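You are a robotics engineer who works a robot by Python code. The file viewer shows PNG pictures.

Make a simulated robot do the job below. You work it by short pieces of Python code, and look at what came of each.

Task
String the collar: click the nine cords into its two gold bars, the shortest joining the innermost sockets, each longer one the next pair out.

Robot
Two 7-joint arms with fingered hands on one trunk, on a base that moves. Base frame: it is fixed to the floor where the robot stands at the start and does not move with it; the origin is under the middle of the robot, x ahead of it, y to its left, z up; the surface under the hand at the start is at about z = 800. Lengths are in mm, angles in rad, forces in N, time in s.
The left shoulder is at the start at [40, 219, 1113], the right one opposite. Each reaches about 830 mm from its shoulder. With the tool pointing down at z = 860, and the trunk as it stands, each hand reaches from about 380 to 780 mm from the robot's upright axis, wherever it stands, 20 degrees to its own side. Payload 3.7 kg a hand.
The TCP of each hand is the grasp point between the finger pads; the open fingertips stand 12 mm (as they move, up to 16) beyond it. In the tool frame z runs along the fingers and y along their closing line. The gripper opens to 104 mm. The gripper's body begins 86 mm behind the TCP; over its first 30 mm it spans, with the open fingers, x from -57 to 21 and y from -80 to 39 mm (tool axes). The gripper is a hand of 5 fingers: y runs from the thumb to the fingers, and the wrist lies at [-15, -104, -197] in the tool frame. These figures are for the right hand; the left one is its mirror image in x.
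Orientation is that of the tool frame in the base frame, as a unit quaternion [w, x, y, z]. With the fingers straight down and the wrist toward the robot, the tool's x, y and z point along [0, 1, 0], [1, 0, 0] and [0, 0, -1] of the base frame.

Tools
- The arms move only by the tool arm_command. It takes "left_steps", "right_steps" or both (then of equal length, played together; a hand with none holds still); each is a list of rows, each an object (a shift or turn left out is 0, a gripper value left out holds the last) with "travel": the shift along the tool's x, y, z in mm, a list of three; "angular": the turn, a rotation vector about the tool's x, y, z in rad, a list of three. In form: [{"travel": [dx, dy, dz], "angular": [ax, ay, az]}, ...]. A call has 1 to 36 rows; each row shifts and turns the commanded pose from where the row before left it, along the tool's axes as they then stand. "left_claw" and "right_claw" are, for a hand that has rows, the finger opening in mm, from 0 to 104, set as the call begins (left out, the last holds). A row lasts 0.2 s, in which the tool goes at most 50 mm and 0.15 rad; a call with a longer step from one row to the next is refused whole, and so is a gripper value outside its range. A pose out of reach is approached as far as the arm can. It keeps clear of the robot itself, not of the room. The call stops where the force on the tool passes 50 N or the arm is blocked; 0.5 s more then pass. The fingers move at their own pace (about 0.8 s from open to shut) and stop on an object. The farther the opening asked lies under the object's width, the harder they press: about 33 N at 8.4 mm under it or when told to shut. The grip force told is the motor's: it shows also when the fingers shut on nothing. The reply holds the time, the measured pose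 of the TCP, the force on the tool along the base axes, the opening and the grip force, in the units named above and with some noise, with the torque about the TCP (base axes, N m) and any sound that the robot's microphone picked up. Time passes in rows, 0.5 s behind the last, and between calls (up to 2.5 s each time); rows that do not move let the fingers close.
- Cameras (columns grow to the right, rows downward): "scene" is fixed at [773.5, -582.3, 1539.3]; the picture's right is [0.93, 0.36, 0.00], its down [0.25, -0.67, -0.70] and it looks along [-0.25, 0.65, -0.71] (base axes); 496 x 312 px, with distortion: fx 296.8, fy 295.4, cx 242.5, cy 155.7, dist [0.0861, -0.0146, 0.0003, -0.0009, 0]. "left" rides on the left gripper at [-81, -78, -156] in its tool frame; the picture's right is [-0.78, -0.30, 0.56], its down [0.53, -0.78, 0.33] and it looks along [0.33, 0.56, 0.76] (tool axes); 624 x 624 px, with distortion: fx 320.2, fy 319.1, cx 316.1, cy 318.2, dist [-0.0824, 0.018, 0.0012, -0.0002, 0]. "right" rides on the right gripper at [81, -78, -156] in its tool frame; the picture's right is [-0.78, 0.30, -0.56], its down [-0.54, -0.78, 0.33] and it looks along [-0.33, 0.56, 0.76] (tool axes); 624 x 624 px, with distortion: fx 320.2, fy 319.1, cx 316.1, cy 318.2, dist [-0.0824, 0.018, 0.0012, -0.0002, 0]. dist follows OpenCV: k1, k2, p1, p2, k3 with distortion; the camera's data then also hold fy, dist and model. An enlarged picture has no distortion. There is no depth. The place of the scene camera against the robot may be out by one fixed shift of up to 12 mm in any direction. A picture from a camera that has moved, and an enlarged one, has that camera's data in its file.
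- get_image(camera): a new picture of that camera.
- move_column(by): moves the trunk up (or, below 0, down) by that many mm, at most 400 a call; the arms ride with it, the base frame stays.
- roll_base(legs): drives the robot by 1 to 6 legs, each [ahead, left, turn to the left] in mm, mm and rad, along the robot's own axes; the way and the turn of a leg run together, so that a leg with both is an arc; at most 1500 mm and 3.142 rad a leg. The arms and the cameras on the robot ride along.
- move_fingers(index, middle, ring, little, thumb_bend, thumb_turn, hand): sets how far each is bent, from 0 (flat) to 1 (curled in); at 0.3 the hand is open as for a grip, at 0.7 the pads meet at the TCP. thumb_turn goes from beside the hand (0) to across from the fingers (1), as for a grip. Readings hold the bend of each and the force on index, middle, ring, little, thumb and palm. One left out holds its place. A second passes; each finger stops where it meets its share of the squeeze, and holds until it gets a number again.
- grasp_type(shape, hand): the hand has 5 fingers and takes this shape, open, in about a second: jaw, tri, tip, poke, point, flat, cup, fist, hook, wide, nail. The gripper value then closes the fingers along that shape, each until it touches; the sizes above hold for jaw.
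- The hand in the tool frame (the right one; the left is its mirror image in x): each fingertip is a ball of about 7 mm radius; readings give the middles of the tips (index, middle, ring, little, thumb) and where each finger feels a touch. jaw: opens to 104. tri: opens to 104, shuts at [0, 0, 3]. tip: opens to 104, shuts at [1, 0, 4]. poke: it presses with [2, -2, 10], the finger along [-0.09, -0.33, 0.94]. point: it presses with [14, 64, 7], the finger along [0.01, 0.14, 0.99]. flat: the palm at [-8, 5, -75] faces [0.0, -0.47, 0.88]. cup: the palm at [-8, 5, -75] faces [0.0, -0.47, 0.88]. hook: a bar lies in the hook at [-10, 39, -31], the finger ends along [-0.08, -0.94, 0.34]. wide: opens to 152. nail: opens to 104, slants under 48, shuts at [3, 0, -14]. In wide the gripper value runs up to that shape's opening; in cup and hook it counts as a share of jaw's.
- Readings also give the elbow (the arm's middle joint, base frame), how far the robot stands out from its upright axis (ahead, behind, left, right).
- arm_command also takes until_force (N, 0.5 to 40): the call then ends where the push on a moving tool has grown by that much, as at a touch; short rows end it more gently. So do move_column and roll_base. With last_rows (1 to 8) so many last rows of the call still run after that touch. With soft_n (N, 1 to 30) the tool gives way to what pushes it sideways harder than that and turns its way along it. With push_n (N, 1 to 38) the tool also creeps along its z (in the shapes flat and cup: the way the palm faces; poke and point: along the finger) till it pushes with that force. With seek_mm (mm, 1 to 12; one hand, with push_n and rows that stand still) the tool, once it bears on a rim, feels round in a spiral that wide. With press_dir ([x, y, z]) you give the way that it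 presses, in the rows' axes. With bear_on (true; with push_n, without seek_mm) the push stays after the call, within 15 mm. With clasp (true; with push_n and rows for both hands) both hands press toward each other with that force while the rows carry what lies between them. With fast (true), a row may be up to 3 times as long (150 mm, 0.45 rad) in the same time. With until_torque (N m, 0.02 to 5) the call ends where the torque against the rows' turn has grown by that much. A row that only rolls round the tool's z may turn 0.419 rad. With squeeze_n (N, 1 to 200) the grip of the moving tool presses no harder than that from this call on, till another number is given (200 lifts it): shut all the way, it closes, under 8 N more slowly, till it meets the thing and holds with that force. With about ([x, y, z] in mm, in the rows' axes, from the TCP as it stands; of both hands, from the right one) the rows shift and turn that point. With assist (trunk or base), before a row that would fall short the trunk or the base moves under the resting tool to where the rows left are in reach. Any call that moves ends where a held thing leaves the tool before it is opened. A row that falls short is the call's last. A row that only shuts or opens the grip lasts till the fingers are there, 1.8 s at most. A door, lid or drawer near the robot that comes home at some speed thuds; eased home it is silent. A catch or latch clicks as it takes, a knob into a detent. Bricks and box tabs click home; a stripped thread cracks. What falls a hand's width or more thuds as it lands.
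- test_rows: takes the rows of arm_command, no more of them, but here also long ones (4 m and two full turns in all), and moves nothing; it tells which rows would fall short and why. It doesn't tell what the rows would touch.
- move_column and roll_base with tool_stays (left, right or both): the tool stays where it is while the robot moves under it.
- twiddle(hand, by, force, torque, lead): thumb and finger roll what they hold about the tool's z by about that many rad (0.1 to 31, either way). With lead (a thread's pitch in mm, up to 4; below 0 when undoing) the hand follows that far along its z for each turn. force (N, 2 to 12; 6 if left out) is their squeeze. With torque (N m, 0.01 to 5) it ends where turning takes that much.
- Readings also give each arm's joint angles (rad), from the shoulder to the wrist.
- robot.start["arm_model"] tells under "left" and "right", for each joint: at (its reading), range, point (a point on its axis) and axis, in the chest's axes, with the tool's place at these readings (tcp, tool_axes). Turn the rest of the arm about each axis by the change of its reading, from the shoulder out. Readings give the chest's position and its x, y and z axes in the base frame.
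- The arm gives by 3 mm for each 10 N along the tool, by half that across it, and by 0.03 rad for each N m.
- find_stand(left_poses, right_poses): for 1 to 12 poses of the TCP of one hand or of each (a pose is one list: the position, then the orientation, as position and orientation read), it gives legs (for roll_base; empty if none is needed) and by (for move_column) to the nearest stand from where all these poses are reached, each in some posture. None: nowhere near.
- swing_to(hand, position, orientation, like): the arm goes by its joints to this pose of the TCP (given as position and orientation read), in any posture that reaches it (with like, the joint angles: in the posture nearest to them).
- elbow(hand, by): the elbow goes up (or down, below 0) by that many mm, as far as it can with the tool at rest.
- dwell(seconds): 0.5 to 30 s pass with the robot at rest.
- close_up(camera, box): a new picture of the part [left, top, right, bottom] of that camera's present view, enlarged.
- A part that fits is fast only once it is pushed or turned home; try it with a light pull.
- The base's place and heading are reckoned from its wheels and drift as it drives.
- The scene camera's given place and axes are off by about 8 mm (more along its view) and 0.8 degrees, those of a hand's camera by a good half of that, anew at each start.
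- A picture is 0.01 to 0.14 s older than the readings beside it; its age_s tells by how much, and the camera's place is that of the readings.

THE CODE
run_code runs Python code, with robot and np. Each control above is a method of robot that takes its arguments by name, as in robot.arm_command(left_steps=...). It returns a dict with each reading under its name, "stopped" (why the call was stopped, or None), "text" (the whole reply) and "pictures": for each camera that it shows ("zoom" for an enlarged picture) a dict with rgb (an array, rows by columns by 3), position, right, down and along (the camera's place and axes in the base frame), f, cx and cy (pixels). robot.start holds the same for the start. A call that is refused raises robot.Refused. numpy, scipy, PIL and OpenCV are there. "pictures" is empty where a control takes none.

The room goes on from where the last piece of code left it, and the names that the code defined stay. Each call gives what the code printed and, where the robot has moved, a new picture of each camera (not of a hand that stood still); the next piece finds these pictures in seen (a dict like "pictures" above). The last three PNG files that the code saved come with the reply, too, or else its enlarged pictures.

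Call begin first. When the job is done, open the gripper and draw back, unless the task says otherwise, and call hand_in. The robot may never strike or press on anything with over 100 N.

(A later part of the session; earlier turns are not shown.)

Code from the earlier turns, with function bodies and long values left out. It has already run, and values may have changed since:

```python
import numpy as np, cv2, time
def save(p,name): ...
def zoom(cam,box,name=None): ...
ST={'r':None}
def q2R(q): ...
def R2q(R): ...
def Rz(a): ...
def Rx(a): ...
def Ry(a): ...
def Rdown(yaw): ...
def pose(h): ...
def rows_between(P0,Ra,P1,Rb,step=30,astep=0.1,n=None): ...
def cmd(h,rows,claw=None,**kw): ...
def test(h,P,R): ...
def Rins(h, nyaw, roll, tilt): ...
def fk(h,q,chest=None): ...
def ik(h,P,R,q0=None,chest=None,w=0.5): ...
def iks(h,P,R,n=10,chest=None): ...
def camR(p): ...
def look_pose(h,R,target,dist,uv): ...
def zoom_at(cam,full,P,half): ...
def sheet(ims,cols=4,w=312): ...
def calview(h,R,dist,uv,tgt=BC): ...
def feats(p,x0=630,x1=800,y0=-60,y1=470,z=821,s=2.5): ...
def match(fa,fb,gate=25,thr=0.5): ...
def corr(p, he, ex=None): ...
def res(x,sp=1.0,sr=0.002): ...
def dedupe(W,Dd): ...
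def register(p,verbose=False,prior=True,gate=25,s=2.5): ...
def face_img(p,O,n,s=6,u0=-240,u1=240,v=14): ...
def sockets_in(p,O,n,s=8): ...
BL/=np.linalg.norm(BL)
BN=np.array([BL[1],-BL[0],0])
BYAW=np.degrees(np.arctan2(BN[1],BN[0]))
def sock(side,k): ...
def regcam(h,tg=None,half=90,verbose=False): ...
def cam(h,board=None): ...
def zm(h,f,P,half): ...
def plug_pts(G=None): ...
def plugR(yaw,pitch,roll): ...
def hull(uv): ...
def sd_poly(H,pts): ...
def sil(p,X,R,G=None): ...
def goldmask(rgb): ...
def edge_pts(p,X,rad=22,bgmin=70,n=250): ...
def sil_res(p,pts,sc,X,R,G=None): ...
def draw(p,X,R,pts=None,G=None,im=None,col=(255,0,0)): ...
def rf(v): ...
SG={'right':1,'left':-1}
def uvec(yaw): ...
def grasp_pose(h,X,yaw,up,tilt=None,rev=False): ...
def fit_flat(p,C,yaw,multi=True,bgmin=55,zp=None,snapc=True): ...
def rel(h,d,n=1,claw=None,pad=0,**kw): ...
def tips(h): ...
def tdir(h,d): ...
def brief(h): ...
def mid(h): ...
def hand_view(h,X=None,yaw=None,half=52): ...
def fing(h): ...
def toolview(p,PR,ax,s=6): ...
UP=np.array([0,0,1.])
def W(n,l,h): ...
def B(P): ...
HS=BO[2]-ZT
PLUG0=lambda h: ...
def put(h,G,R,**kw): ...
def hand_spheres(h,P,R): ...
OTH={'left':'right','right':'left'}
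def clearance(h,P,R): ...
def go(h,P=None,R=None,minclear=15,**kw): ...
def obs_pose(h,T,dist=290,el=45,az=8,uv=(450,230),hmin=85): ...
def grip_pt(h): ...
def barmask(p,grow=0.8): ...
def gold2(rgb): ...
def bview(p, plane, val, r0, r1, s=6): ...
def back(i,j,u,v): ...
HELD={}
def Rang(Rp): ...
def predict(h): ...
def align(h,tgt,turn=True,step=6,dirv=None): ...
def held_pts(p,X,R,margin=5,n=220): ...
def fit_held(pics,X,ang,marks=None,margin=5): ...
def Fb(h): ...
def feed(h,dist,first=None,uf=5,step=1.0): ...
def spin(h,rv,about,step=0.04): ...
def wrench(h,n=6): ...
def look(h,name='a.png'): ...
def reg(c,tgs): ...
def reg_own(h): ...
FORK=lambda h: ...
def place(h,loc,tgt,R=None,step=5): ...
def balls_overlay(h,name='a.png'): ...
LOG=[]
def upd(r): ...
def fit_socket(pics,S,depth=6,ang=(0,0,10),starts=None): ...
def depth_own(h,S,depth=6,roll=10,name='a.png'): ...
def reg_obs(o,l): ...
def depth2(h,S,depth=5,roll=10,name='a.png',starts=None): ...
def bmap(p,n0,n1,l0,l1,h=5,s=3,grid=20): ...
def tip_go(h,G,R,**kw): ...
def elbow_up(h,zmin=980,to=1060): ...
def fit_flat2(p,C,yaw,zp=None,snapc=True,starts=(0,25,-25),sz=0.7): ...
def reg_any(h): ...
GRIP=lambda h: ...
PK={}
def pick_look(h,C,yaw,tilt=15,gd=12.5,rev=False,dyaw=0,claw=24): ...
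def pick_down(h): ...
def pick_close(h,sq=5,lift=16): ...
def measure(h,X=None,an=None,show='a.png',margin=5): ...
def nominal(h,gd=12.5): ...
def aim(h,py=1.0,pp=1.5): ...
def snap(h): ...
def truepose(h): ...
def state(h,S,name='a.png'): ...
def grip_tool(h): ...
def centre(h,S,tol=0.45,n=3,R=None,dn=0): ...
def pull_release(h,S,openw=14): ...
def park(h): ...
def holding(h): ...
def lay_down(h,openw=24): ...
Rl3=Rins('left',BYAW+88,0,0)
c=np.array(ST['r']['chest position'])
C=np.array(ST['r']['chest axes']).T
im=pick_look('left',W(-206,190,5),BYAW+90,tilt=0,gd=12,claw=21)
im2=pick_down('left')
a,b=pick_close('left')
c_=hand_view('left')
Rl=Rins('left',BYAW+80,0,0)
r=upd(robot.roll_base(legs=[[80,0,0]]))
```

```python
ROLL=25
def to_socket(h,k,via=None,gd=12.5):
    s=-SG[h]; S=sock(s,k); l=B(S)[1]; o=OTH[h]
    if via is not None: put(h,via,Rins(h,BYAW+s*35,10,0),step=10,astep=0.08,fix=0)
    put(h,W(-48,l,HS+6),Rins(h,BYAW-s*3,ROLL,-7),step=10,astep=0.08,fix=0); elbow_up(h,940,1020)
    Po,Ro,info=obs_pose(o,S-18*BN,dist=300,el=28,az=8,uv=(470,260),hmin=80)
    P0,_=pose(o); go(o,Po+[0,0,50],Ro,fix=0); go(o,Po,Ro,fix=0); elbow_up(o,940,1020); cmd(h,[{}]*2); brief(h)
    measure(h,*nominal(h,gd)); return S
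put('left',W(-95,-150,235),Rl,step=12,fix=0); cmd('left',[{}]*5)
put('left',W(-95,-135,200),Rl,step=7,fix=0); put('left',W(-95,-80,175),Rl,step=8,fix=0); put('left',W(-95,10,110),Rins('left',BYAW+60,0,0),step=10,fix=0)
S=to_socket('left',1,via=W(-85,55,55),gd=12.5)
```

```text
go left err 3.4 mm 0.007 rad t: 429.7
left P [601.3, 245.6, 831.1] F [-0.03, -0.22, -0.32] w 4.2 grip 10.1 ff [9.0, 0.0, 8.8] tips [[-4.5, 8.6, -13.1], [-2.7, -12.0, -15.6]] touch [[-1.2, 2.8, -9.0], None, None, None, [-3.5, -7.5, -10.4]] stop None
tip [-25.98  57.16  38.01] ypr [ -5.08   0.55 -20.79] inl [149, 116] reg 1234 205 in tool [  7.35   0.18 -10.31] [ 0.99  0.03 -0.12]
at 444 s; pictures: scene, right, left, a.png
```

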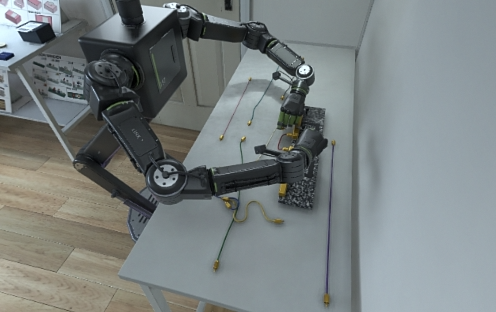

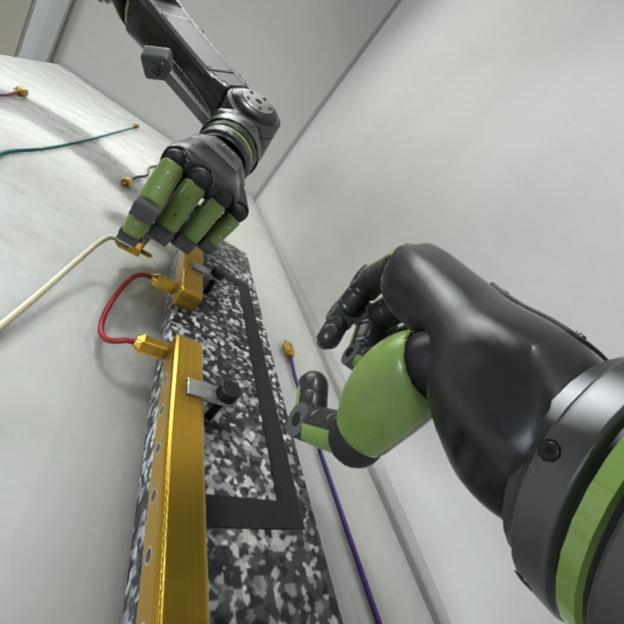

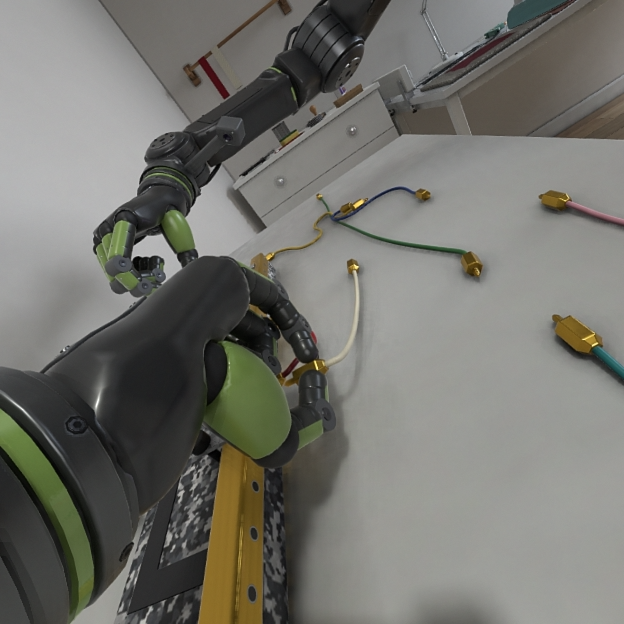

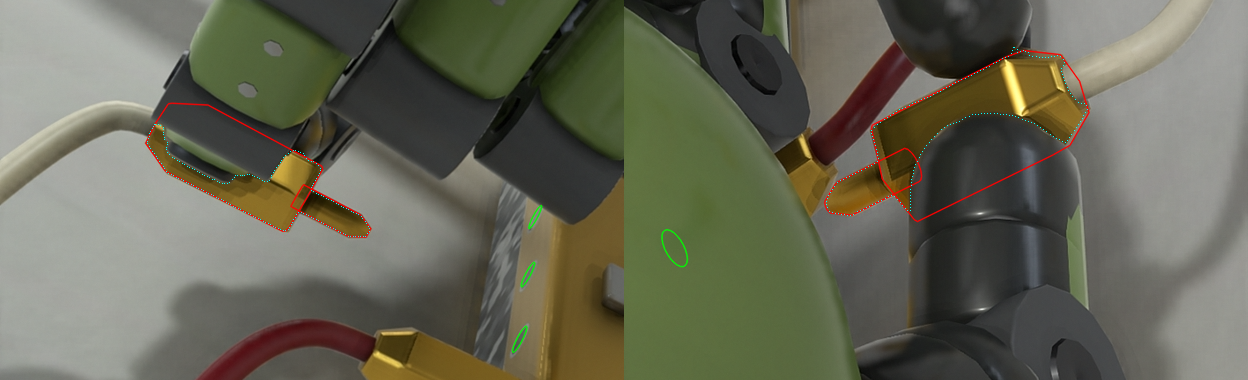

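```python
def approach(h,S):
    dv=aim(h,py=0.5,pp=2.0)
    align(h,S-14*BN+1.0*UP,dirv=dv); measure(h,margin=3,show=None)
    align(h,S-5*BN,dirv=dv); tip,d=measure(h,margin=3)
    e=S-tip; e-=BN*(e@BN)
    if np.linalg.norm(e)>1.2:
        align(h,S-4*BN,turn=False); tip,d=measure(h,margin=3); e=S-tip; e-=BN*(e@BN)
    print('F',Fb(h)); return e,-(B(tip)[0])
def enter(h,S,e,gap):
    st,ex=feed(h,gap+3.5,first=e,uf=3.5,step=0.7); return state(h,S)
e,gap=approach('left',S); t=enter('left',S,e,gap)
```

```text
tip [-13.96  62.85  31.31] ypr [  0.91   1.91 -21.85] inl [142, 130] reg 1200 184 in tool [  7.45   0.08 -10.35] [ 0.99  0.03 -0.12]
tip [-6.02 61.43 31.37] ypr [  0.74   1.62 -20.45] inl [134, 115] reg 1119 183 in tool [  7.52   0.03 -10.35] [ 0.99  0.03 -0.12]
F [0.04 0.37 0.06]
feed 9.518903253269546 TCP [-14.61  58.74  20.3 ] F [-0.16 -1.09 -0.22] tips [[-5.1, 8.0, -14.2], [-2.7, -12.0, -15.6]] ff [10.6, 0.0, 0.0, 8.6] stopped in row 15 (left hand): the force on the tool changed []
if no slip: tip [ 3.2   0.05 -0.04] ypr [  0.75   1.63 -20.39] 171
at 450 s; pictures: scene, left, a.png
```

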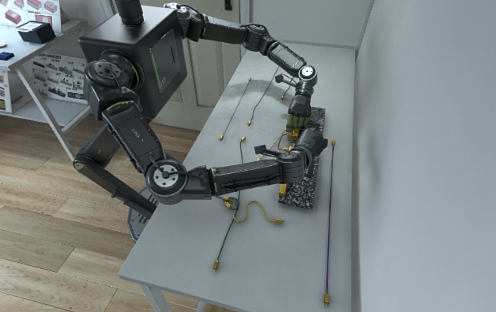

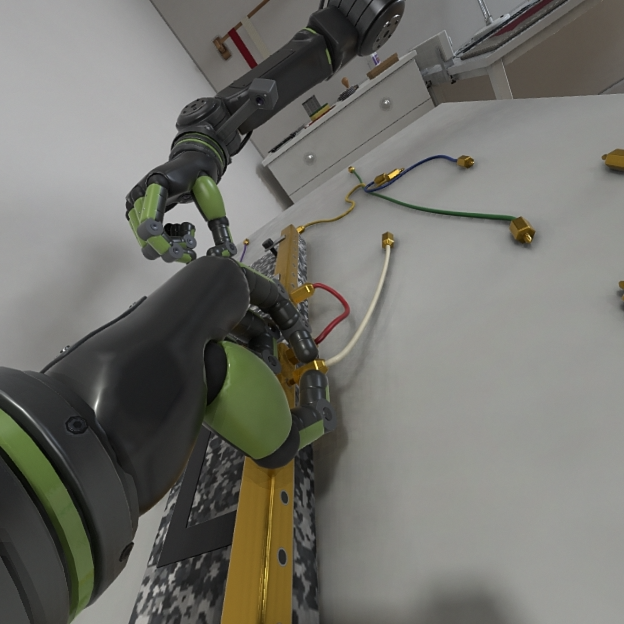

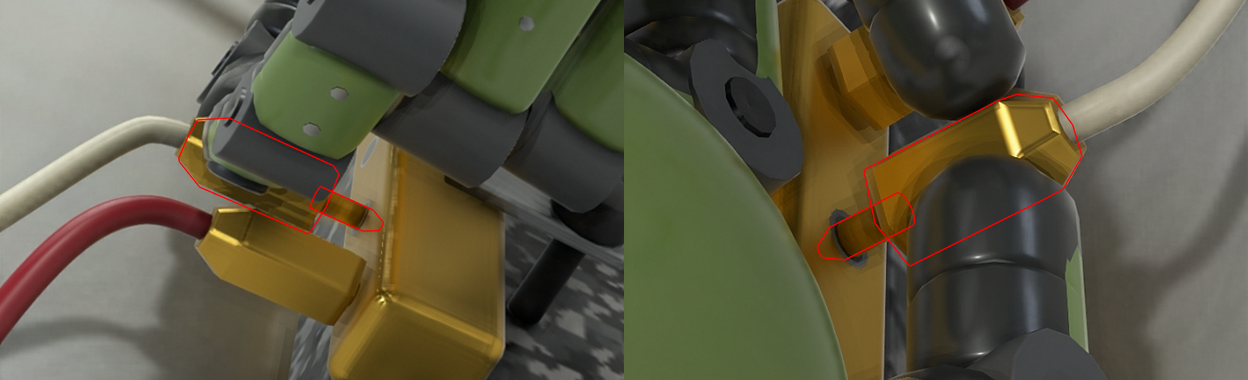

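```python
def snapped(t0): return any('snap' in l or 'click' in l for t,l in LOG[t0:])
def lever(h,n=3):
    Fs=[];Ts=[]
    for i in range(n):
        r=cmd(h,[{}]*2); Fs.append(r.get(h+'_mean force')); Ts.append(r[h+'_ft_torque'])
    M=np.array([BN,BL,UP]); F=M@np.mean(Fs,0); T=M@np.mean(Ts,0); return np.cross(F,T)/(F@F+1e-6)*1000
def step_in(h,S,d,uf=6):
    g=grip_tool(h); reg_own(h); Pt,Rt=truepose(h); e=B(Pt+Rt@g)-B(S); c=-0.8*(e[1]*BL+e[2]*UP)
    P0,R=pose(h); n=max(2,int(round(d/0.5))); rows=[{'travel':(R.T@(BN*d+c)/n).tolist()}]*n
    r=cmd(h,rows,until_force=uf); st=r['stopped']; r=cmd(h,[{}]*3); ff=r[h+'_finger forces']
    print(' step from',e,'F',Fb(h),'ff',ff[0],ff[1],ff[2],ff[4],'stop' if st else ''); return Fb(h)
def seat(h,S,sq=15,tilt=3):
    t0=len(LOG); cmd(h,[{}]*4,claw=0,squeeze_n=sq)
    for i in range(3):
        F=step_in(h,S,2.0)
        if snapped(t0) or F[0]<-5.0: break
    if not snapped(t0):
        centre(h,S,R=Rins(h,BYAW-SG[h]*2,ROLL,tilt),dn=0.2*min(0,F[0]),n=2)
        for i in range(8):
            F=step_in(h,S,1.5)
            if snapped(t0) or F[0]<-12.5: break
    print('SNAP' if snapped(t0) else 'no snap', 'lever',lever(h))
    return snapped(t0)
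ok=seat('left',S); v=depth2('left',S,7.5,roll=-22)
```

```text
step from [-18.18  -0.72  -0.56] F [-3.12 -2.14 -0.11] ff 14.9 0.0 0.0 13.3 
 step from [-17.56  -0.67  -0.43] F [-4.66 -2.68 -0.34] ff 15.5 0.1 0.0 13.3 
 step from [-16.12  -0.56  -0.33] F [-6.96 -2.56  0.11] ff 15.7 0.0 0.0 13.2 
grip pt [-14.08   0.62  -0.72] F [-2.68 -2.5  -2.79]
 step from [-14.07   0.6   -0.71] F [-5.27 -1.99 -3.08] ff 17.0 0.1 0.0 14.8 
 step from [-13.92   0.28  -0.35] F [-5.8  -1.86 -3.19] ff 16.9 0.0 0.0 14.9 
 step from [-12.04  -0.06   0.06] F [-6.13 -1.37 -3.18] ff 16.6 0.0 0.0 15.1 
   >> heard: snap
 step from [-11.42  -0.27   0.12] F [-5.74 -2.87 -3.18] ff 17.7 0.0 0.0 14.9 
SNAP lever [-0.56  0.54  0.54]
depth 8.23 yaw 1.6 pitch 0.0 roll -8 [0.   0.01] [19, 52] reg 1096 160 fork [-10.32   2.65   5.01]
at 466 s; pictures: scene, left, a.png
```

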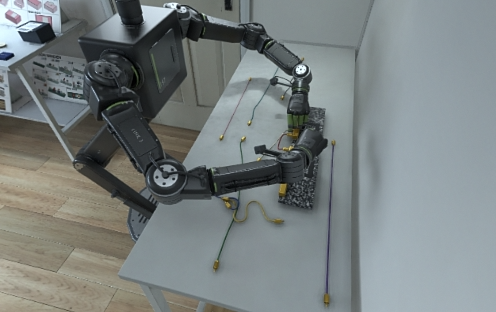

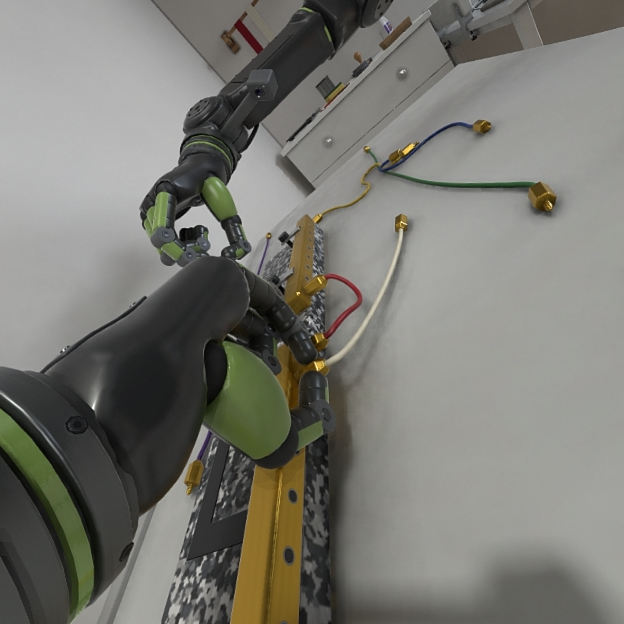

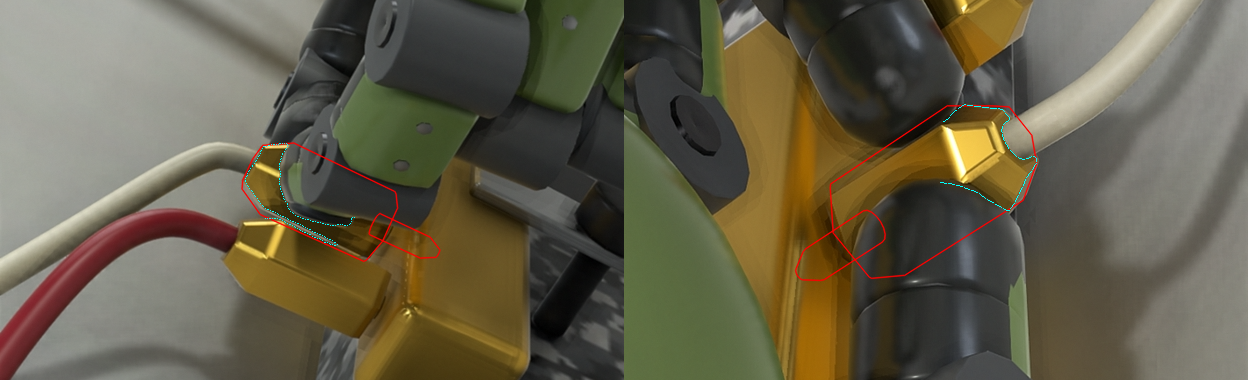

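```python
pull_release('left',S)
def survey(h,n0=-260,n1=30,l0=-300,l1=300,s=2.0,name='b.png'):
    f,n=reg_any(h); save(bmap(f,n0,n1,l0,l1,s=s),name); return f
park('left')
go('right',W(-60,-150,170),Rdown(BYAW+40),fix=0); elbow_up('right'); cmd('right',[{}]*2)
survey('right',-240,30,-220,140,2.5)
```

```text
pull [-0.1 -0.1  1.3  2.6]
open [ 0.03  0.3  -0.48] [0.1, 0.0, 0.0, 0.1, 0.1, 0.1]
at 483 s; pictures: scene, right, left, b.png
```

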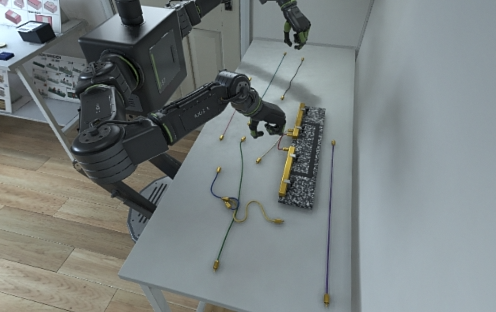

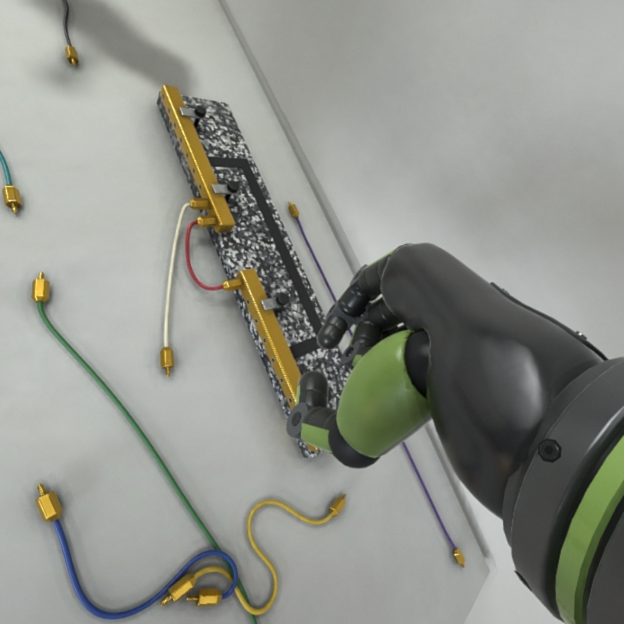

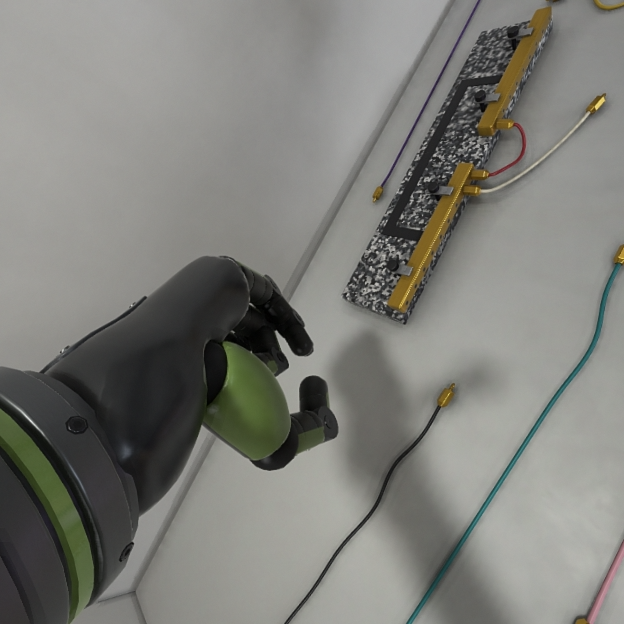

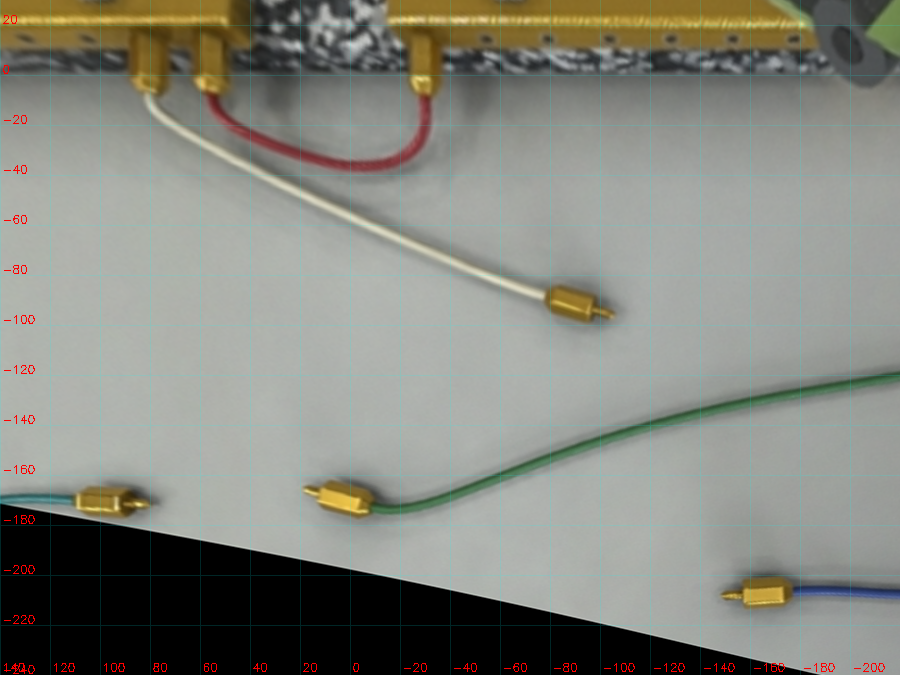

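```python
def pick(h,C,yaw,gd=13,rev=False,claw=22,tilt=0):
    im=pick_look(h,C,yaw,tilt=tilt,gd=gd,rev=rev,claw=claw)
    if PK[h]['score']<0.45: save(im,'b.png'); raise RuntimeError('poor fit')
    im2=pick_down(h); a,b=pick_close(h)
    if holding(h): cmd(h,[{}]*4,claw=0,squeeze_n=10)
    c=hand_view(h); save(sheet([im,im2,c],3,400),'b.png')
    if not holding(h): raise RuntimeError('not holding')
pick('right',W(-92,-88,5),BYAW-104)
put('right',W(-85,-72,35),Rins('right',BYAW-75,0,0),step=10,fix=0)
S=to_socket('right',1,via=W(-70,-62,42))
```

```text
plug [-93.63 -97.84   5.03] yaw -105.4 score 0.71 reg 1010 [-0.44 -1.51  1.64]
low: plug [-93.47 -97.89   5.2 ] -106.4 score 0.58 reg 771 err along 0.1 across 0.2 z -5.2
right P [575.2, 98.7, 793.1] F [0.65, -0.58, 2.96] w 8.1 grip 4.5 ff [6.2, 0.0, 3.8] tips [[4.6, 10.6, -13.7], [2.0, -13.5, -15.5]] touch [[4.5, 7.8, -10.6], None, None, None, [1.8, -7.0, -12.3]] stop None
right P [575.0, 99.0, 809.0] F [-0.32, -0.12, -0.52] w 5.5 grip 4.7 ff [4.2, 0.0, 4.4] tips [[3.6, 8.8, -13.0], [3.3, -12.2, -14.7]] touch [[0.9, 4.3, -8.7], None, None, None, [2.0, -8.0, -9.4]] stop None
right P [611.3, 133.5, 832.8] F [0.0, -0.03, 0.05] w 4.9 grip 10.1 ff [9.0, 0.1, 8.6] tips [[4.8, 7.8, -13.8], [3.2, -12.1, -14.9]] touch [[4.8, 3.0, -8.7], None, None, None, [3.1, -7.2, -10.9]] stop None
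tip [-27.59 -62.59  38.57] ypr [ 3.14  0.16 20.51] inl [141, 118] reg 1584 262 in tool [ -7.53  -0.98 -10.67] [-0.99 -0.   -0.13]
at 507 s; pictures: scene, right, left, b.png, a.png
```

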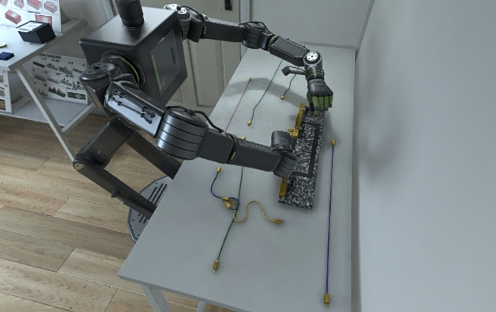

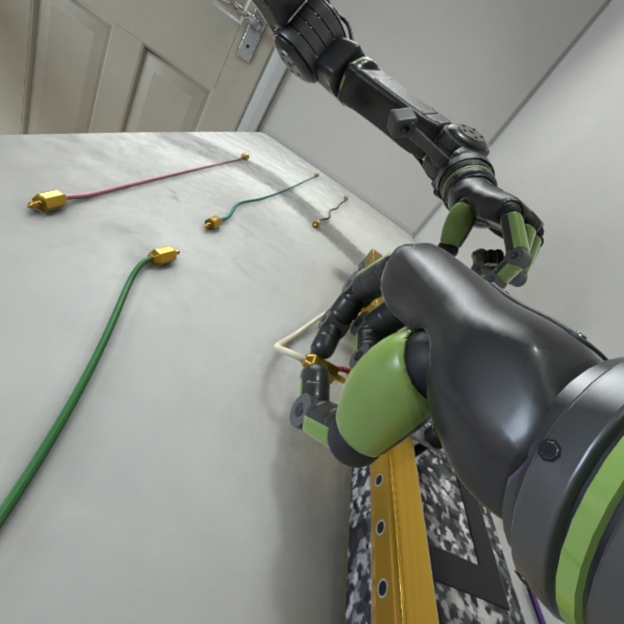

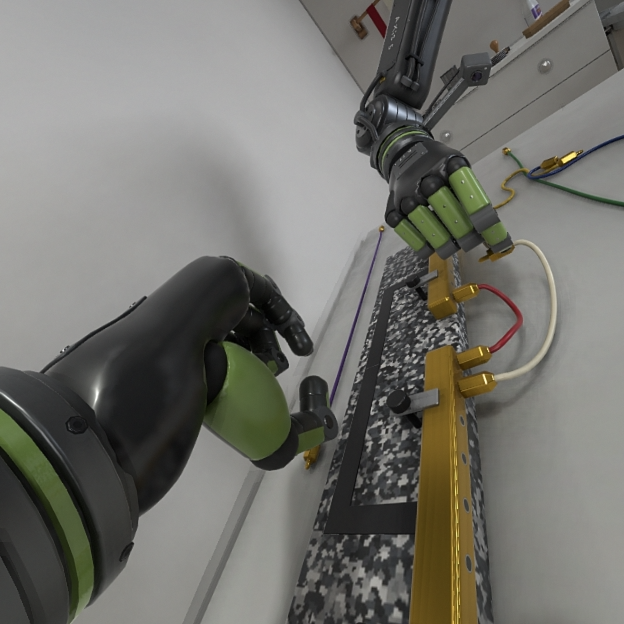

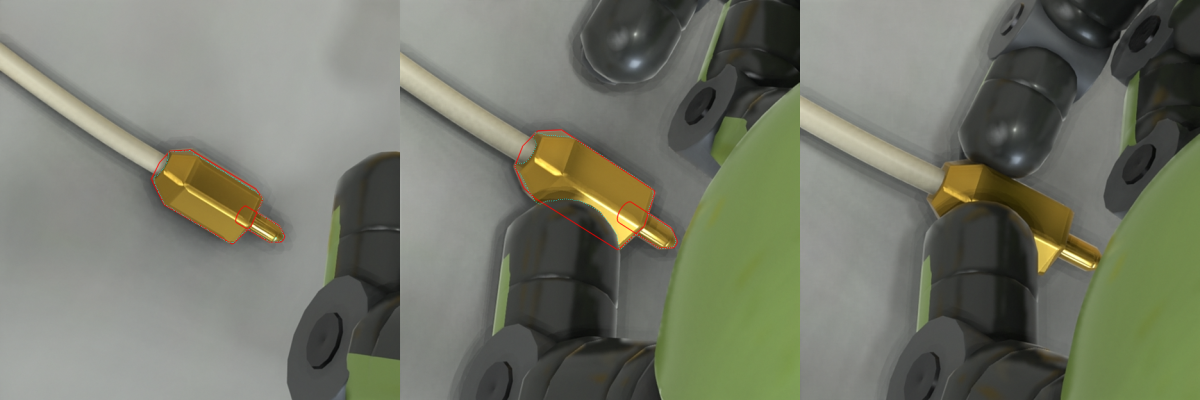

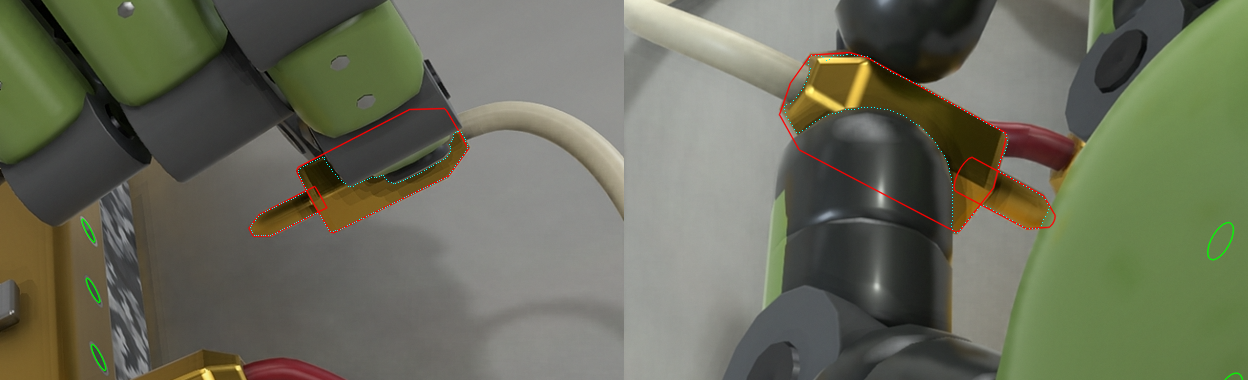

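```python
def insert(h,S):
    e,gap=approach(h,S)
    if min(HELD[h]['inl'])<50: raise RuntimeError('weak fit')
    t=enter(h,S,e,gap)
    if t[0]<2.0 or np.hypot(t[1],t[2])>1.6 or Fb(h)[0]<-4: raise RuntimeError('entry doubtful')
    ok=seat(h,S); depth2(h,S,7.5,roll=SG[h]*20)
    if not ok: raise RuntimeError('no snap')
    pull_release(h,S)
    v=depth2(h,S,8,roll=SG[h]*20)
insert('right',S)
```

```text
tip [-13.58 -62.76  31.07] ypr [-1.17  2.3  21.01] inl [142, 122] reg 1447 259 in tool [ -7.62  -1.02 -10.7 ] [-0.99 -0.01 -0.14]
tip [ -5.76 -61.19  30.78] ypr [-0.48  1.52 20.39] inl [128, 121] reg 1308 259 in tool [ -7.75  -1.08 -10.71] [-0.99 -0.01 -0.13]
F [ 0.22 -0.16  0.39]
feed 9.25655590023921 TCP [-16.68 -56.64  19.9 ] F [-2.3  -0.78 -0.33] tips [[4.8, 7.8, -13.8], [3.2, -12.1, -14.9]] ff [9.2, 0.0, 0.0, 9.1] None []
if no slip: tip [3.06 0.29 0.35] ypr [-0.47  1.52 20.44] 253
 step from [-16.84  -0.35  -0.36] F [-3.54 -1.48 -1.12] ff 12.8 0.0 0.0 15.1 
 step from [-16.5   -0.44   0.33] F [-5.37 -2.15 -0.22] ff 13.2 0.1 0.0 15.1 
grip pt [-14.92   0.65  -0.57] F [-3.19  0.88 -3.28]
 step from [-14.95   0.65  -0.55] F [-3.52  2.08 -3.09] ff 15.5 0.1 0.0 14.9 
 step from [-14.93   0.01   0.02] F [-5.75  1.46 -2.2 ] ff 15.4 0.1 0.0 15.3 
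 step from [-14.01   0.03   1.1 ] F [-7.22  0.59 -0.63] ff 15.2 0.0 0.0 14.9 
 step from [-13.21   0.02   0.67] F [-8.06  1.22 -0.01] ff 16.2 0.1 0.1 14.5 
 step from [-12.15  -0.11   0.22] F [-5.48  0.68 -0.44] ff 15.6 0.0 0.0 14.7 
   >> heard: snap
 step from [-9.99 -0.06  0.22] F [-6.76  0.27  0.64] ff 15.8 0.0 0.0 15.2 
SNAP lever [ 0.3  -3.28  3.42]
depth 9.72 yaw -19.6 pitch 15.7 roll 25 [0.02 0.01] [0, 105] reg 1244 240 fork [-8.29 -2.15  4.8 ]
pull [-1.7  1.1  2.9]
open [ 0.06  0.12 -0.42] [0.1, 0.0, 0.0, 0.0, 0.2, 0.0]
depth 7.39 yaw 6.3 pitch -4.4 roll 32 [-0.16 -0.11] [0, 173] reg 1596 391 fork [-31.7  -10.31  59.7 ]
at 539 s; pictures: scene, right, a.png
```

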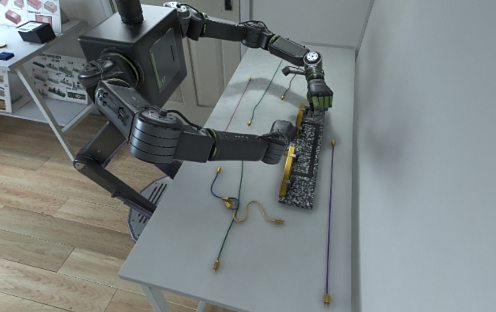

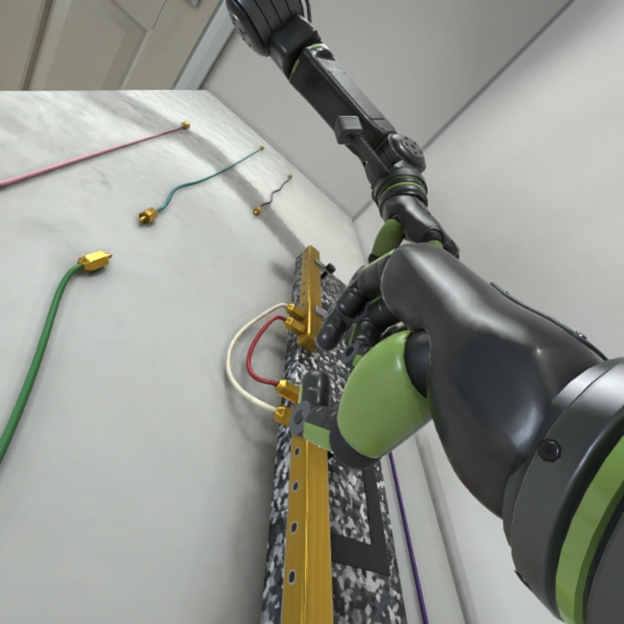

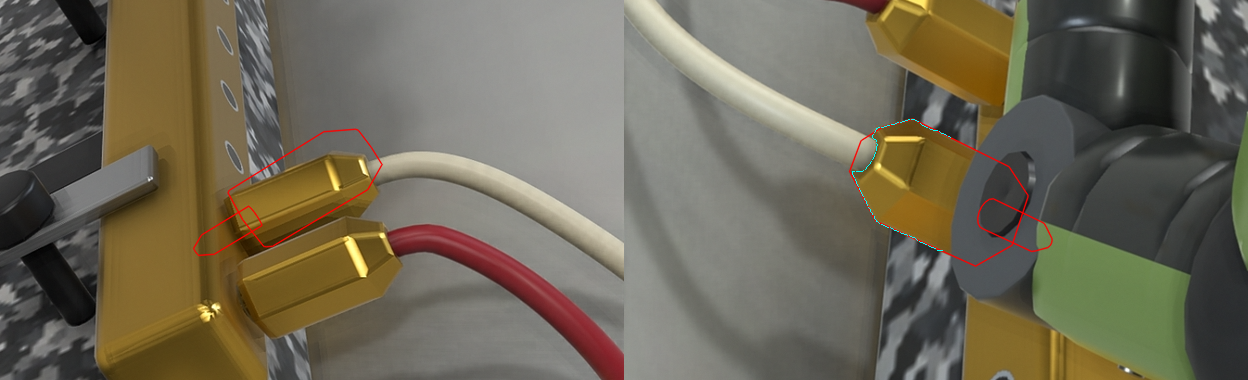

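```python
def insert(h,S):
    e,gap=approach(h,S)
    if min(HELD[h]['inl'])<50: raise RuntimeError('weak fit')
    t=enter(h,S,e,gap)
    if t[0]<2.0 or np.hypot(t[1],t[2])>1.6 or Fb(h)[0]<-4: raise RuntimeError('entry doubtful')
    ok=seat(h,S)
    if not ok: look(h); raise RuntimeError('no snap')
    pull_release(h,S)
    o=OTH[h]; fo=cam(o); save(zm(o,fo,S-12*BN,52)['rgb'][130:500],'a.png')
def park(h,l=330):
    s=SG[h]; P0,R=pose(h)
    if B(P0)[2]<140: go(h,P0+UP*(140-B(P0)[2]),None,fix=0)
    go(h,W(-60,-s*l,210),Rdown(BYAW+s*35),fix=0); elbow_up(h)
park('right',450)
go('left',W(-110,60,160),Rins('left',BYAW+70,0,0),fix=0); elbow_up('left')
for hgt in (90,0):
    print(test('left',W(-207,-168,hgt),Rins('left',BYAW+90,0,0))['text'][:300])
print(robot.find_stand(left_poses=[W(-207,-168,hh).tolist()+R2q(Rins('left',BYAW+90,0,0)) for hh in (0,80,200)])['text'])
```

```text
go right err 4.6 mm 0.009 rad t: 543.4
every row is in reach
left fingertips at the last pose, as now bent (base frame): [[479.0, 8.0, 907.0], [459.0, 17.0, 942.0], [454.0, 33.0, 949.0], [452.0, 44.0, 956.0], [448.0, 6.0, 909.0]]
every row is in reach
left fingertips at the last pose, as now bent (base frame): [[479.0, 8.0, 817.0], [459.0, 17.0, 852.0], [454.0, 33.0, 859.0], [452.0, 44.0, 866.0], [448.0, 5.0, 819.0]]
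legs: []
by: 0.0
at 546 s; pictures: scene, right, left
```

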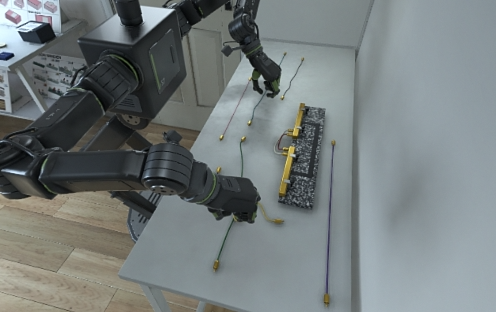

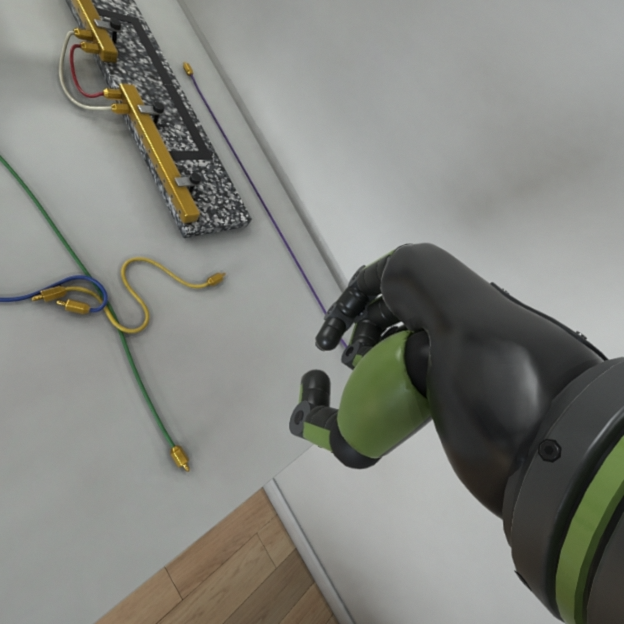

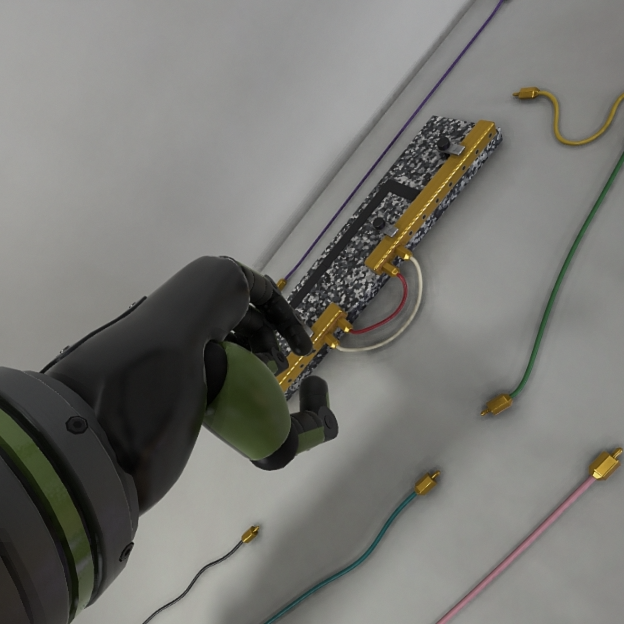

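```python
pick('left',W(-207,-166,5),BYAW+90); print(ST['r']['left_joint angles'])
Rl=Rins('left',BYAW+75,0,0)
put('left',W(-180,-200,90),Rl,step=10,fix=0); put('left',W(-150,-235,170),Rl,step=10,fix=0); put('left',W(-135,-250,225),Rl,step=7,fix=0); brief('left')
```

```text
plug [-207.59 -157.36    5.05] yaw 92.7 score 0.72 reg 534 [0.81 3.27 1.25]
low: plug [-207.52 -157.33    5.19] 93.6 score 0.56 reg 233 err along 0.5 across -0.3 z -5.6
left P [464.7, 6.0, 792.8] F [0.95, 0.19, 3.22] w 7.4 grip 5.3 ff [6.2, 0.1, 4.1] tips [[-4.1, 10.0, -13.4], [-1.6, -13.4, -14.7]] touch [[-3.9, 7.1, -10.8], None, None, None, [-2.1, -8.8, -11.7]] stop None
left P [463.6, 6.5, 807.8] F [0.12, -0.18, 0.07] w 6.1 grip 5.2 ff [4.0, 0.1, 3.9] tips [[-4.4, 9.0, -13.8], [-3.3, -13.1, -15.1]] touch [[-2.0, 3.8, -9.2], None, None, None, [-3.0, -7.3, -11.3]] stop None
[1.138, -0.274, -1.642, 1.728, 0.552, -1.93, 1.887]
left P [548.0, -62.2, 1016.9] F [-0.4, 0.0, 0.1] w 5.2 grip 9.8 ff [8.6, 0.0, 8.5] tips [[-4.8, 8.0, -14.0], [-3.4, -12.6, -15.1]] touch [[-1.7, 2.8, -9.5], None, None, None, [-3.1, -6.6, -9.9]] stop None
at 566 s; pictures: scene, left, b.png
```

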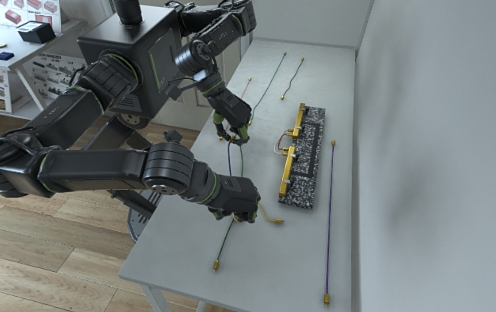

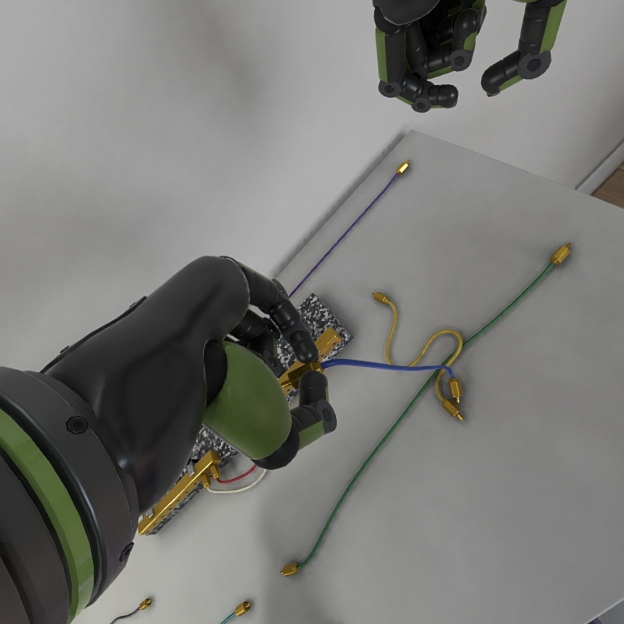

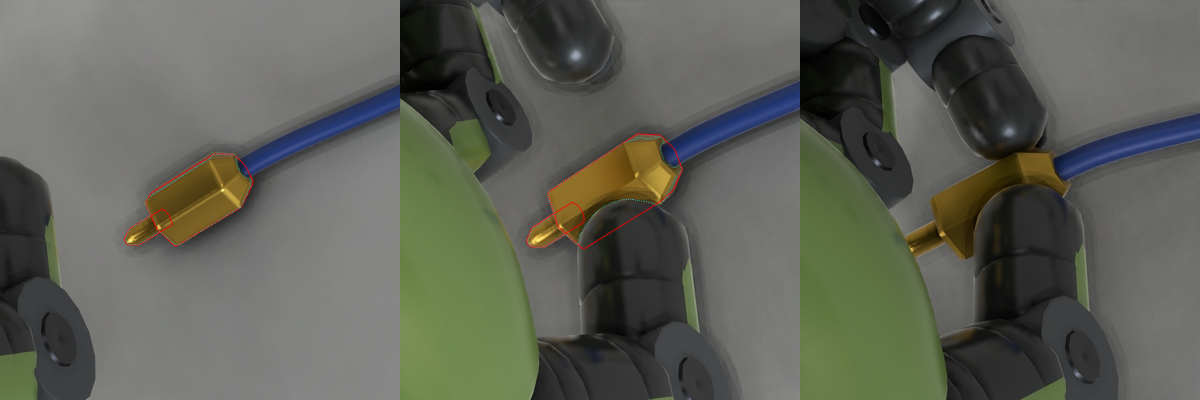

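```python
put('left',W(-135,-265,255),Rl,step=6,fix=0); put('left',W(-135,-265,295),Rl,step=7,fix=0)
put('left',W(-82,-205,290),Rl,step=8,fix=0); cmd('left',[{}]*6)
put('left',W(-82,-185,255),Rl,step=7,fix=0); put('left',W(-85,-110,225),Rl,step=8,fix=0); put('left',W(-95,20,130),Rins('left',BYAW+60,0,0),step=10,fix=0)
S=to_socket('left',2,via=W(-90,78,55))
```

```text
>> left hand out of reach, approached as far as the arm can: row 4 (row 4: the arm would meet the robot's body; short by 5.0 mm and 0.0 rad)
go left err 17.5 mm 0.003 rad t: 567.6
   >> left hand out of reach, approached as far as the arm can: row 1 (row 1: the arm would meet the robot's body; short by 6.0 mm and 0.0 rad)
go left err 54.7 mm 0.003 rad t: 568.4
left P [599.4, 267.1, 830.9] F [-0.12, 0.15, -0.31] w 5.2 grip 9.4 ff [9.9, 0.0, 10.0] tips [[-4.8, 8.0, -14.0], [-2.9, -12.1, -14.7]] touch [[-3.1, 2.4, -9.1], None, None, None, [-3.0, -7.8, -11.6]] stop None
tip [-24.87  79.79  38.18] ypr [ -2.74   1.53 -23.31] inl [153, 102] reg 1248 190 in tool [  9.64  -0.51 -11.61] [ 0.99  0.01 -0.15]
at 591 s; pictures: scene, right, left, a.png
```

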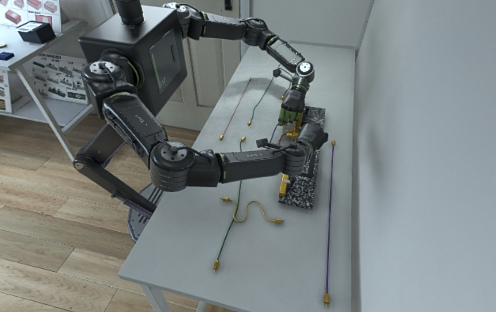

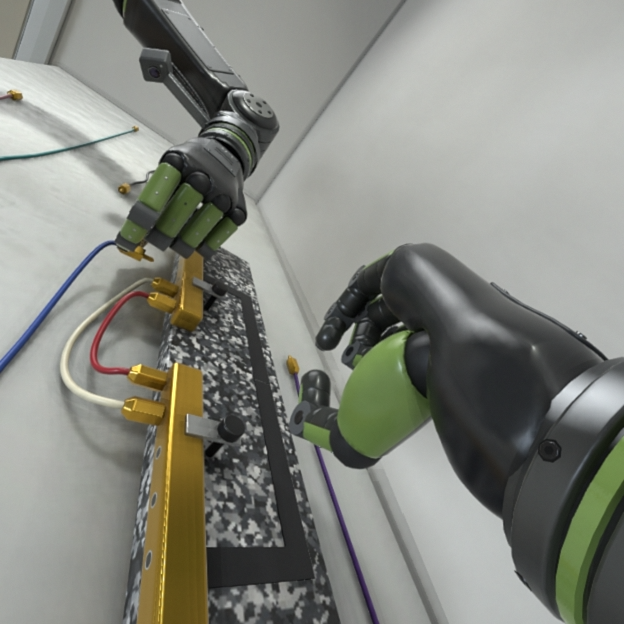

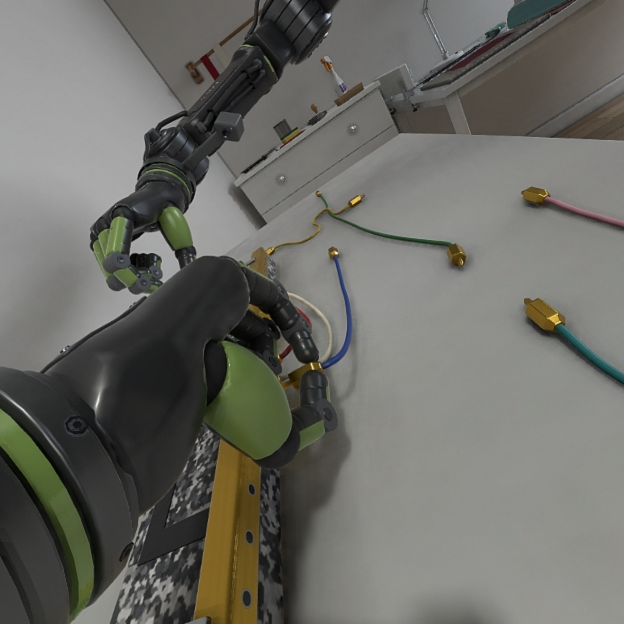

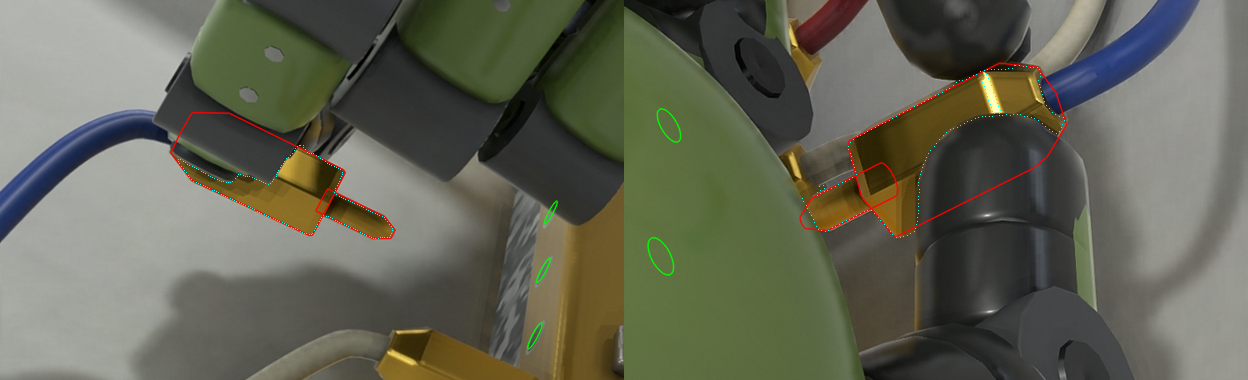

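```python
insert('left',S)
park('left')
go('right',W(-60,-190,170),Rdown(BYAW+40),fix=0); elbow_up('right'); cmd('right',[{}]*2)
f=survey('right',-240,50,-380,140,2.0)
```

```text
tip [-14.49  84.48  31.41] ypr [  0.33   3.08 -30.34] inl [150, 109] reg 1200 124 in tool [  9.87  -0.52 -11.36] [ 0.99  0.01 -0.16]
tip [-19.68 110.19  51.62] ypr [ -3.46   4.07 -32.42] inl [0, 43] reg 1101 126 in tool [ -8.15 -16.29 -39.54] [ 0.98  0.09 -0.16]
tip [-27.92 124.56  60.89] ypr [  7.04 -10.71 -35.52] inl [0, 8] reg 999 154 in tool [-23.35 -34.77 -71.27] [ 0.98 -0.2   0.01]
F [-26.14  16.95  23.7 ]
Traceback (most recent call last):
  File "code87", line 2, in <module>
    insert('left',S)
    ~~~~~~^^^^^^^^^^
  File "code84", line 4, in insert
    if min(HELD[h]['inl'])<50: raise RuntimeError('weak fit')
                               ^^^^^^^^^^^^^^^^^^^^^^^^^^^^^^
RuntimeError: weak fit
at 596 s; pictures: scene, right, left, a.png
```

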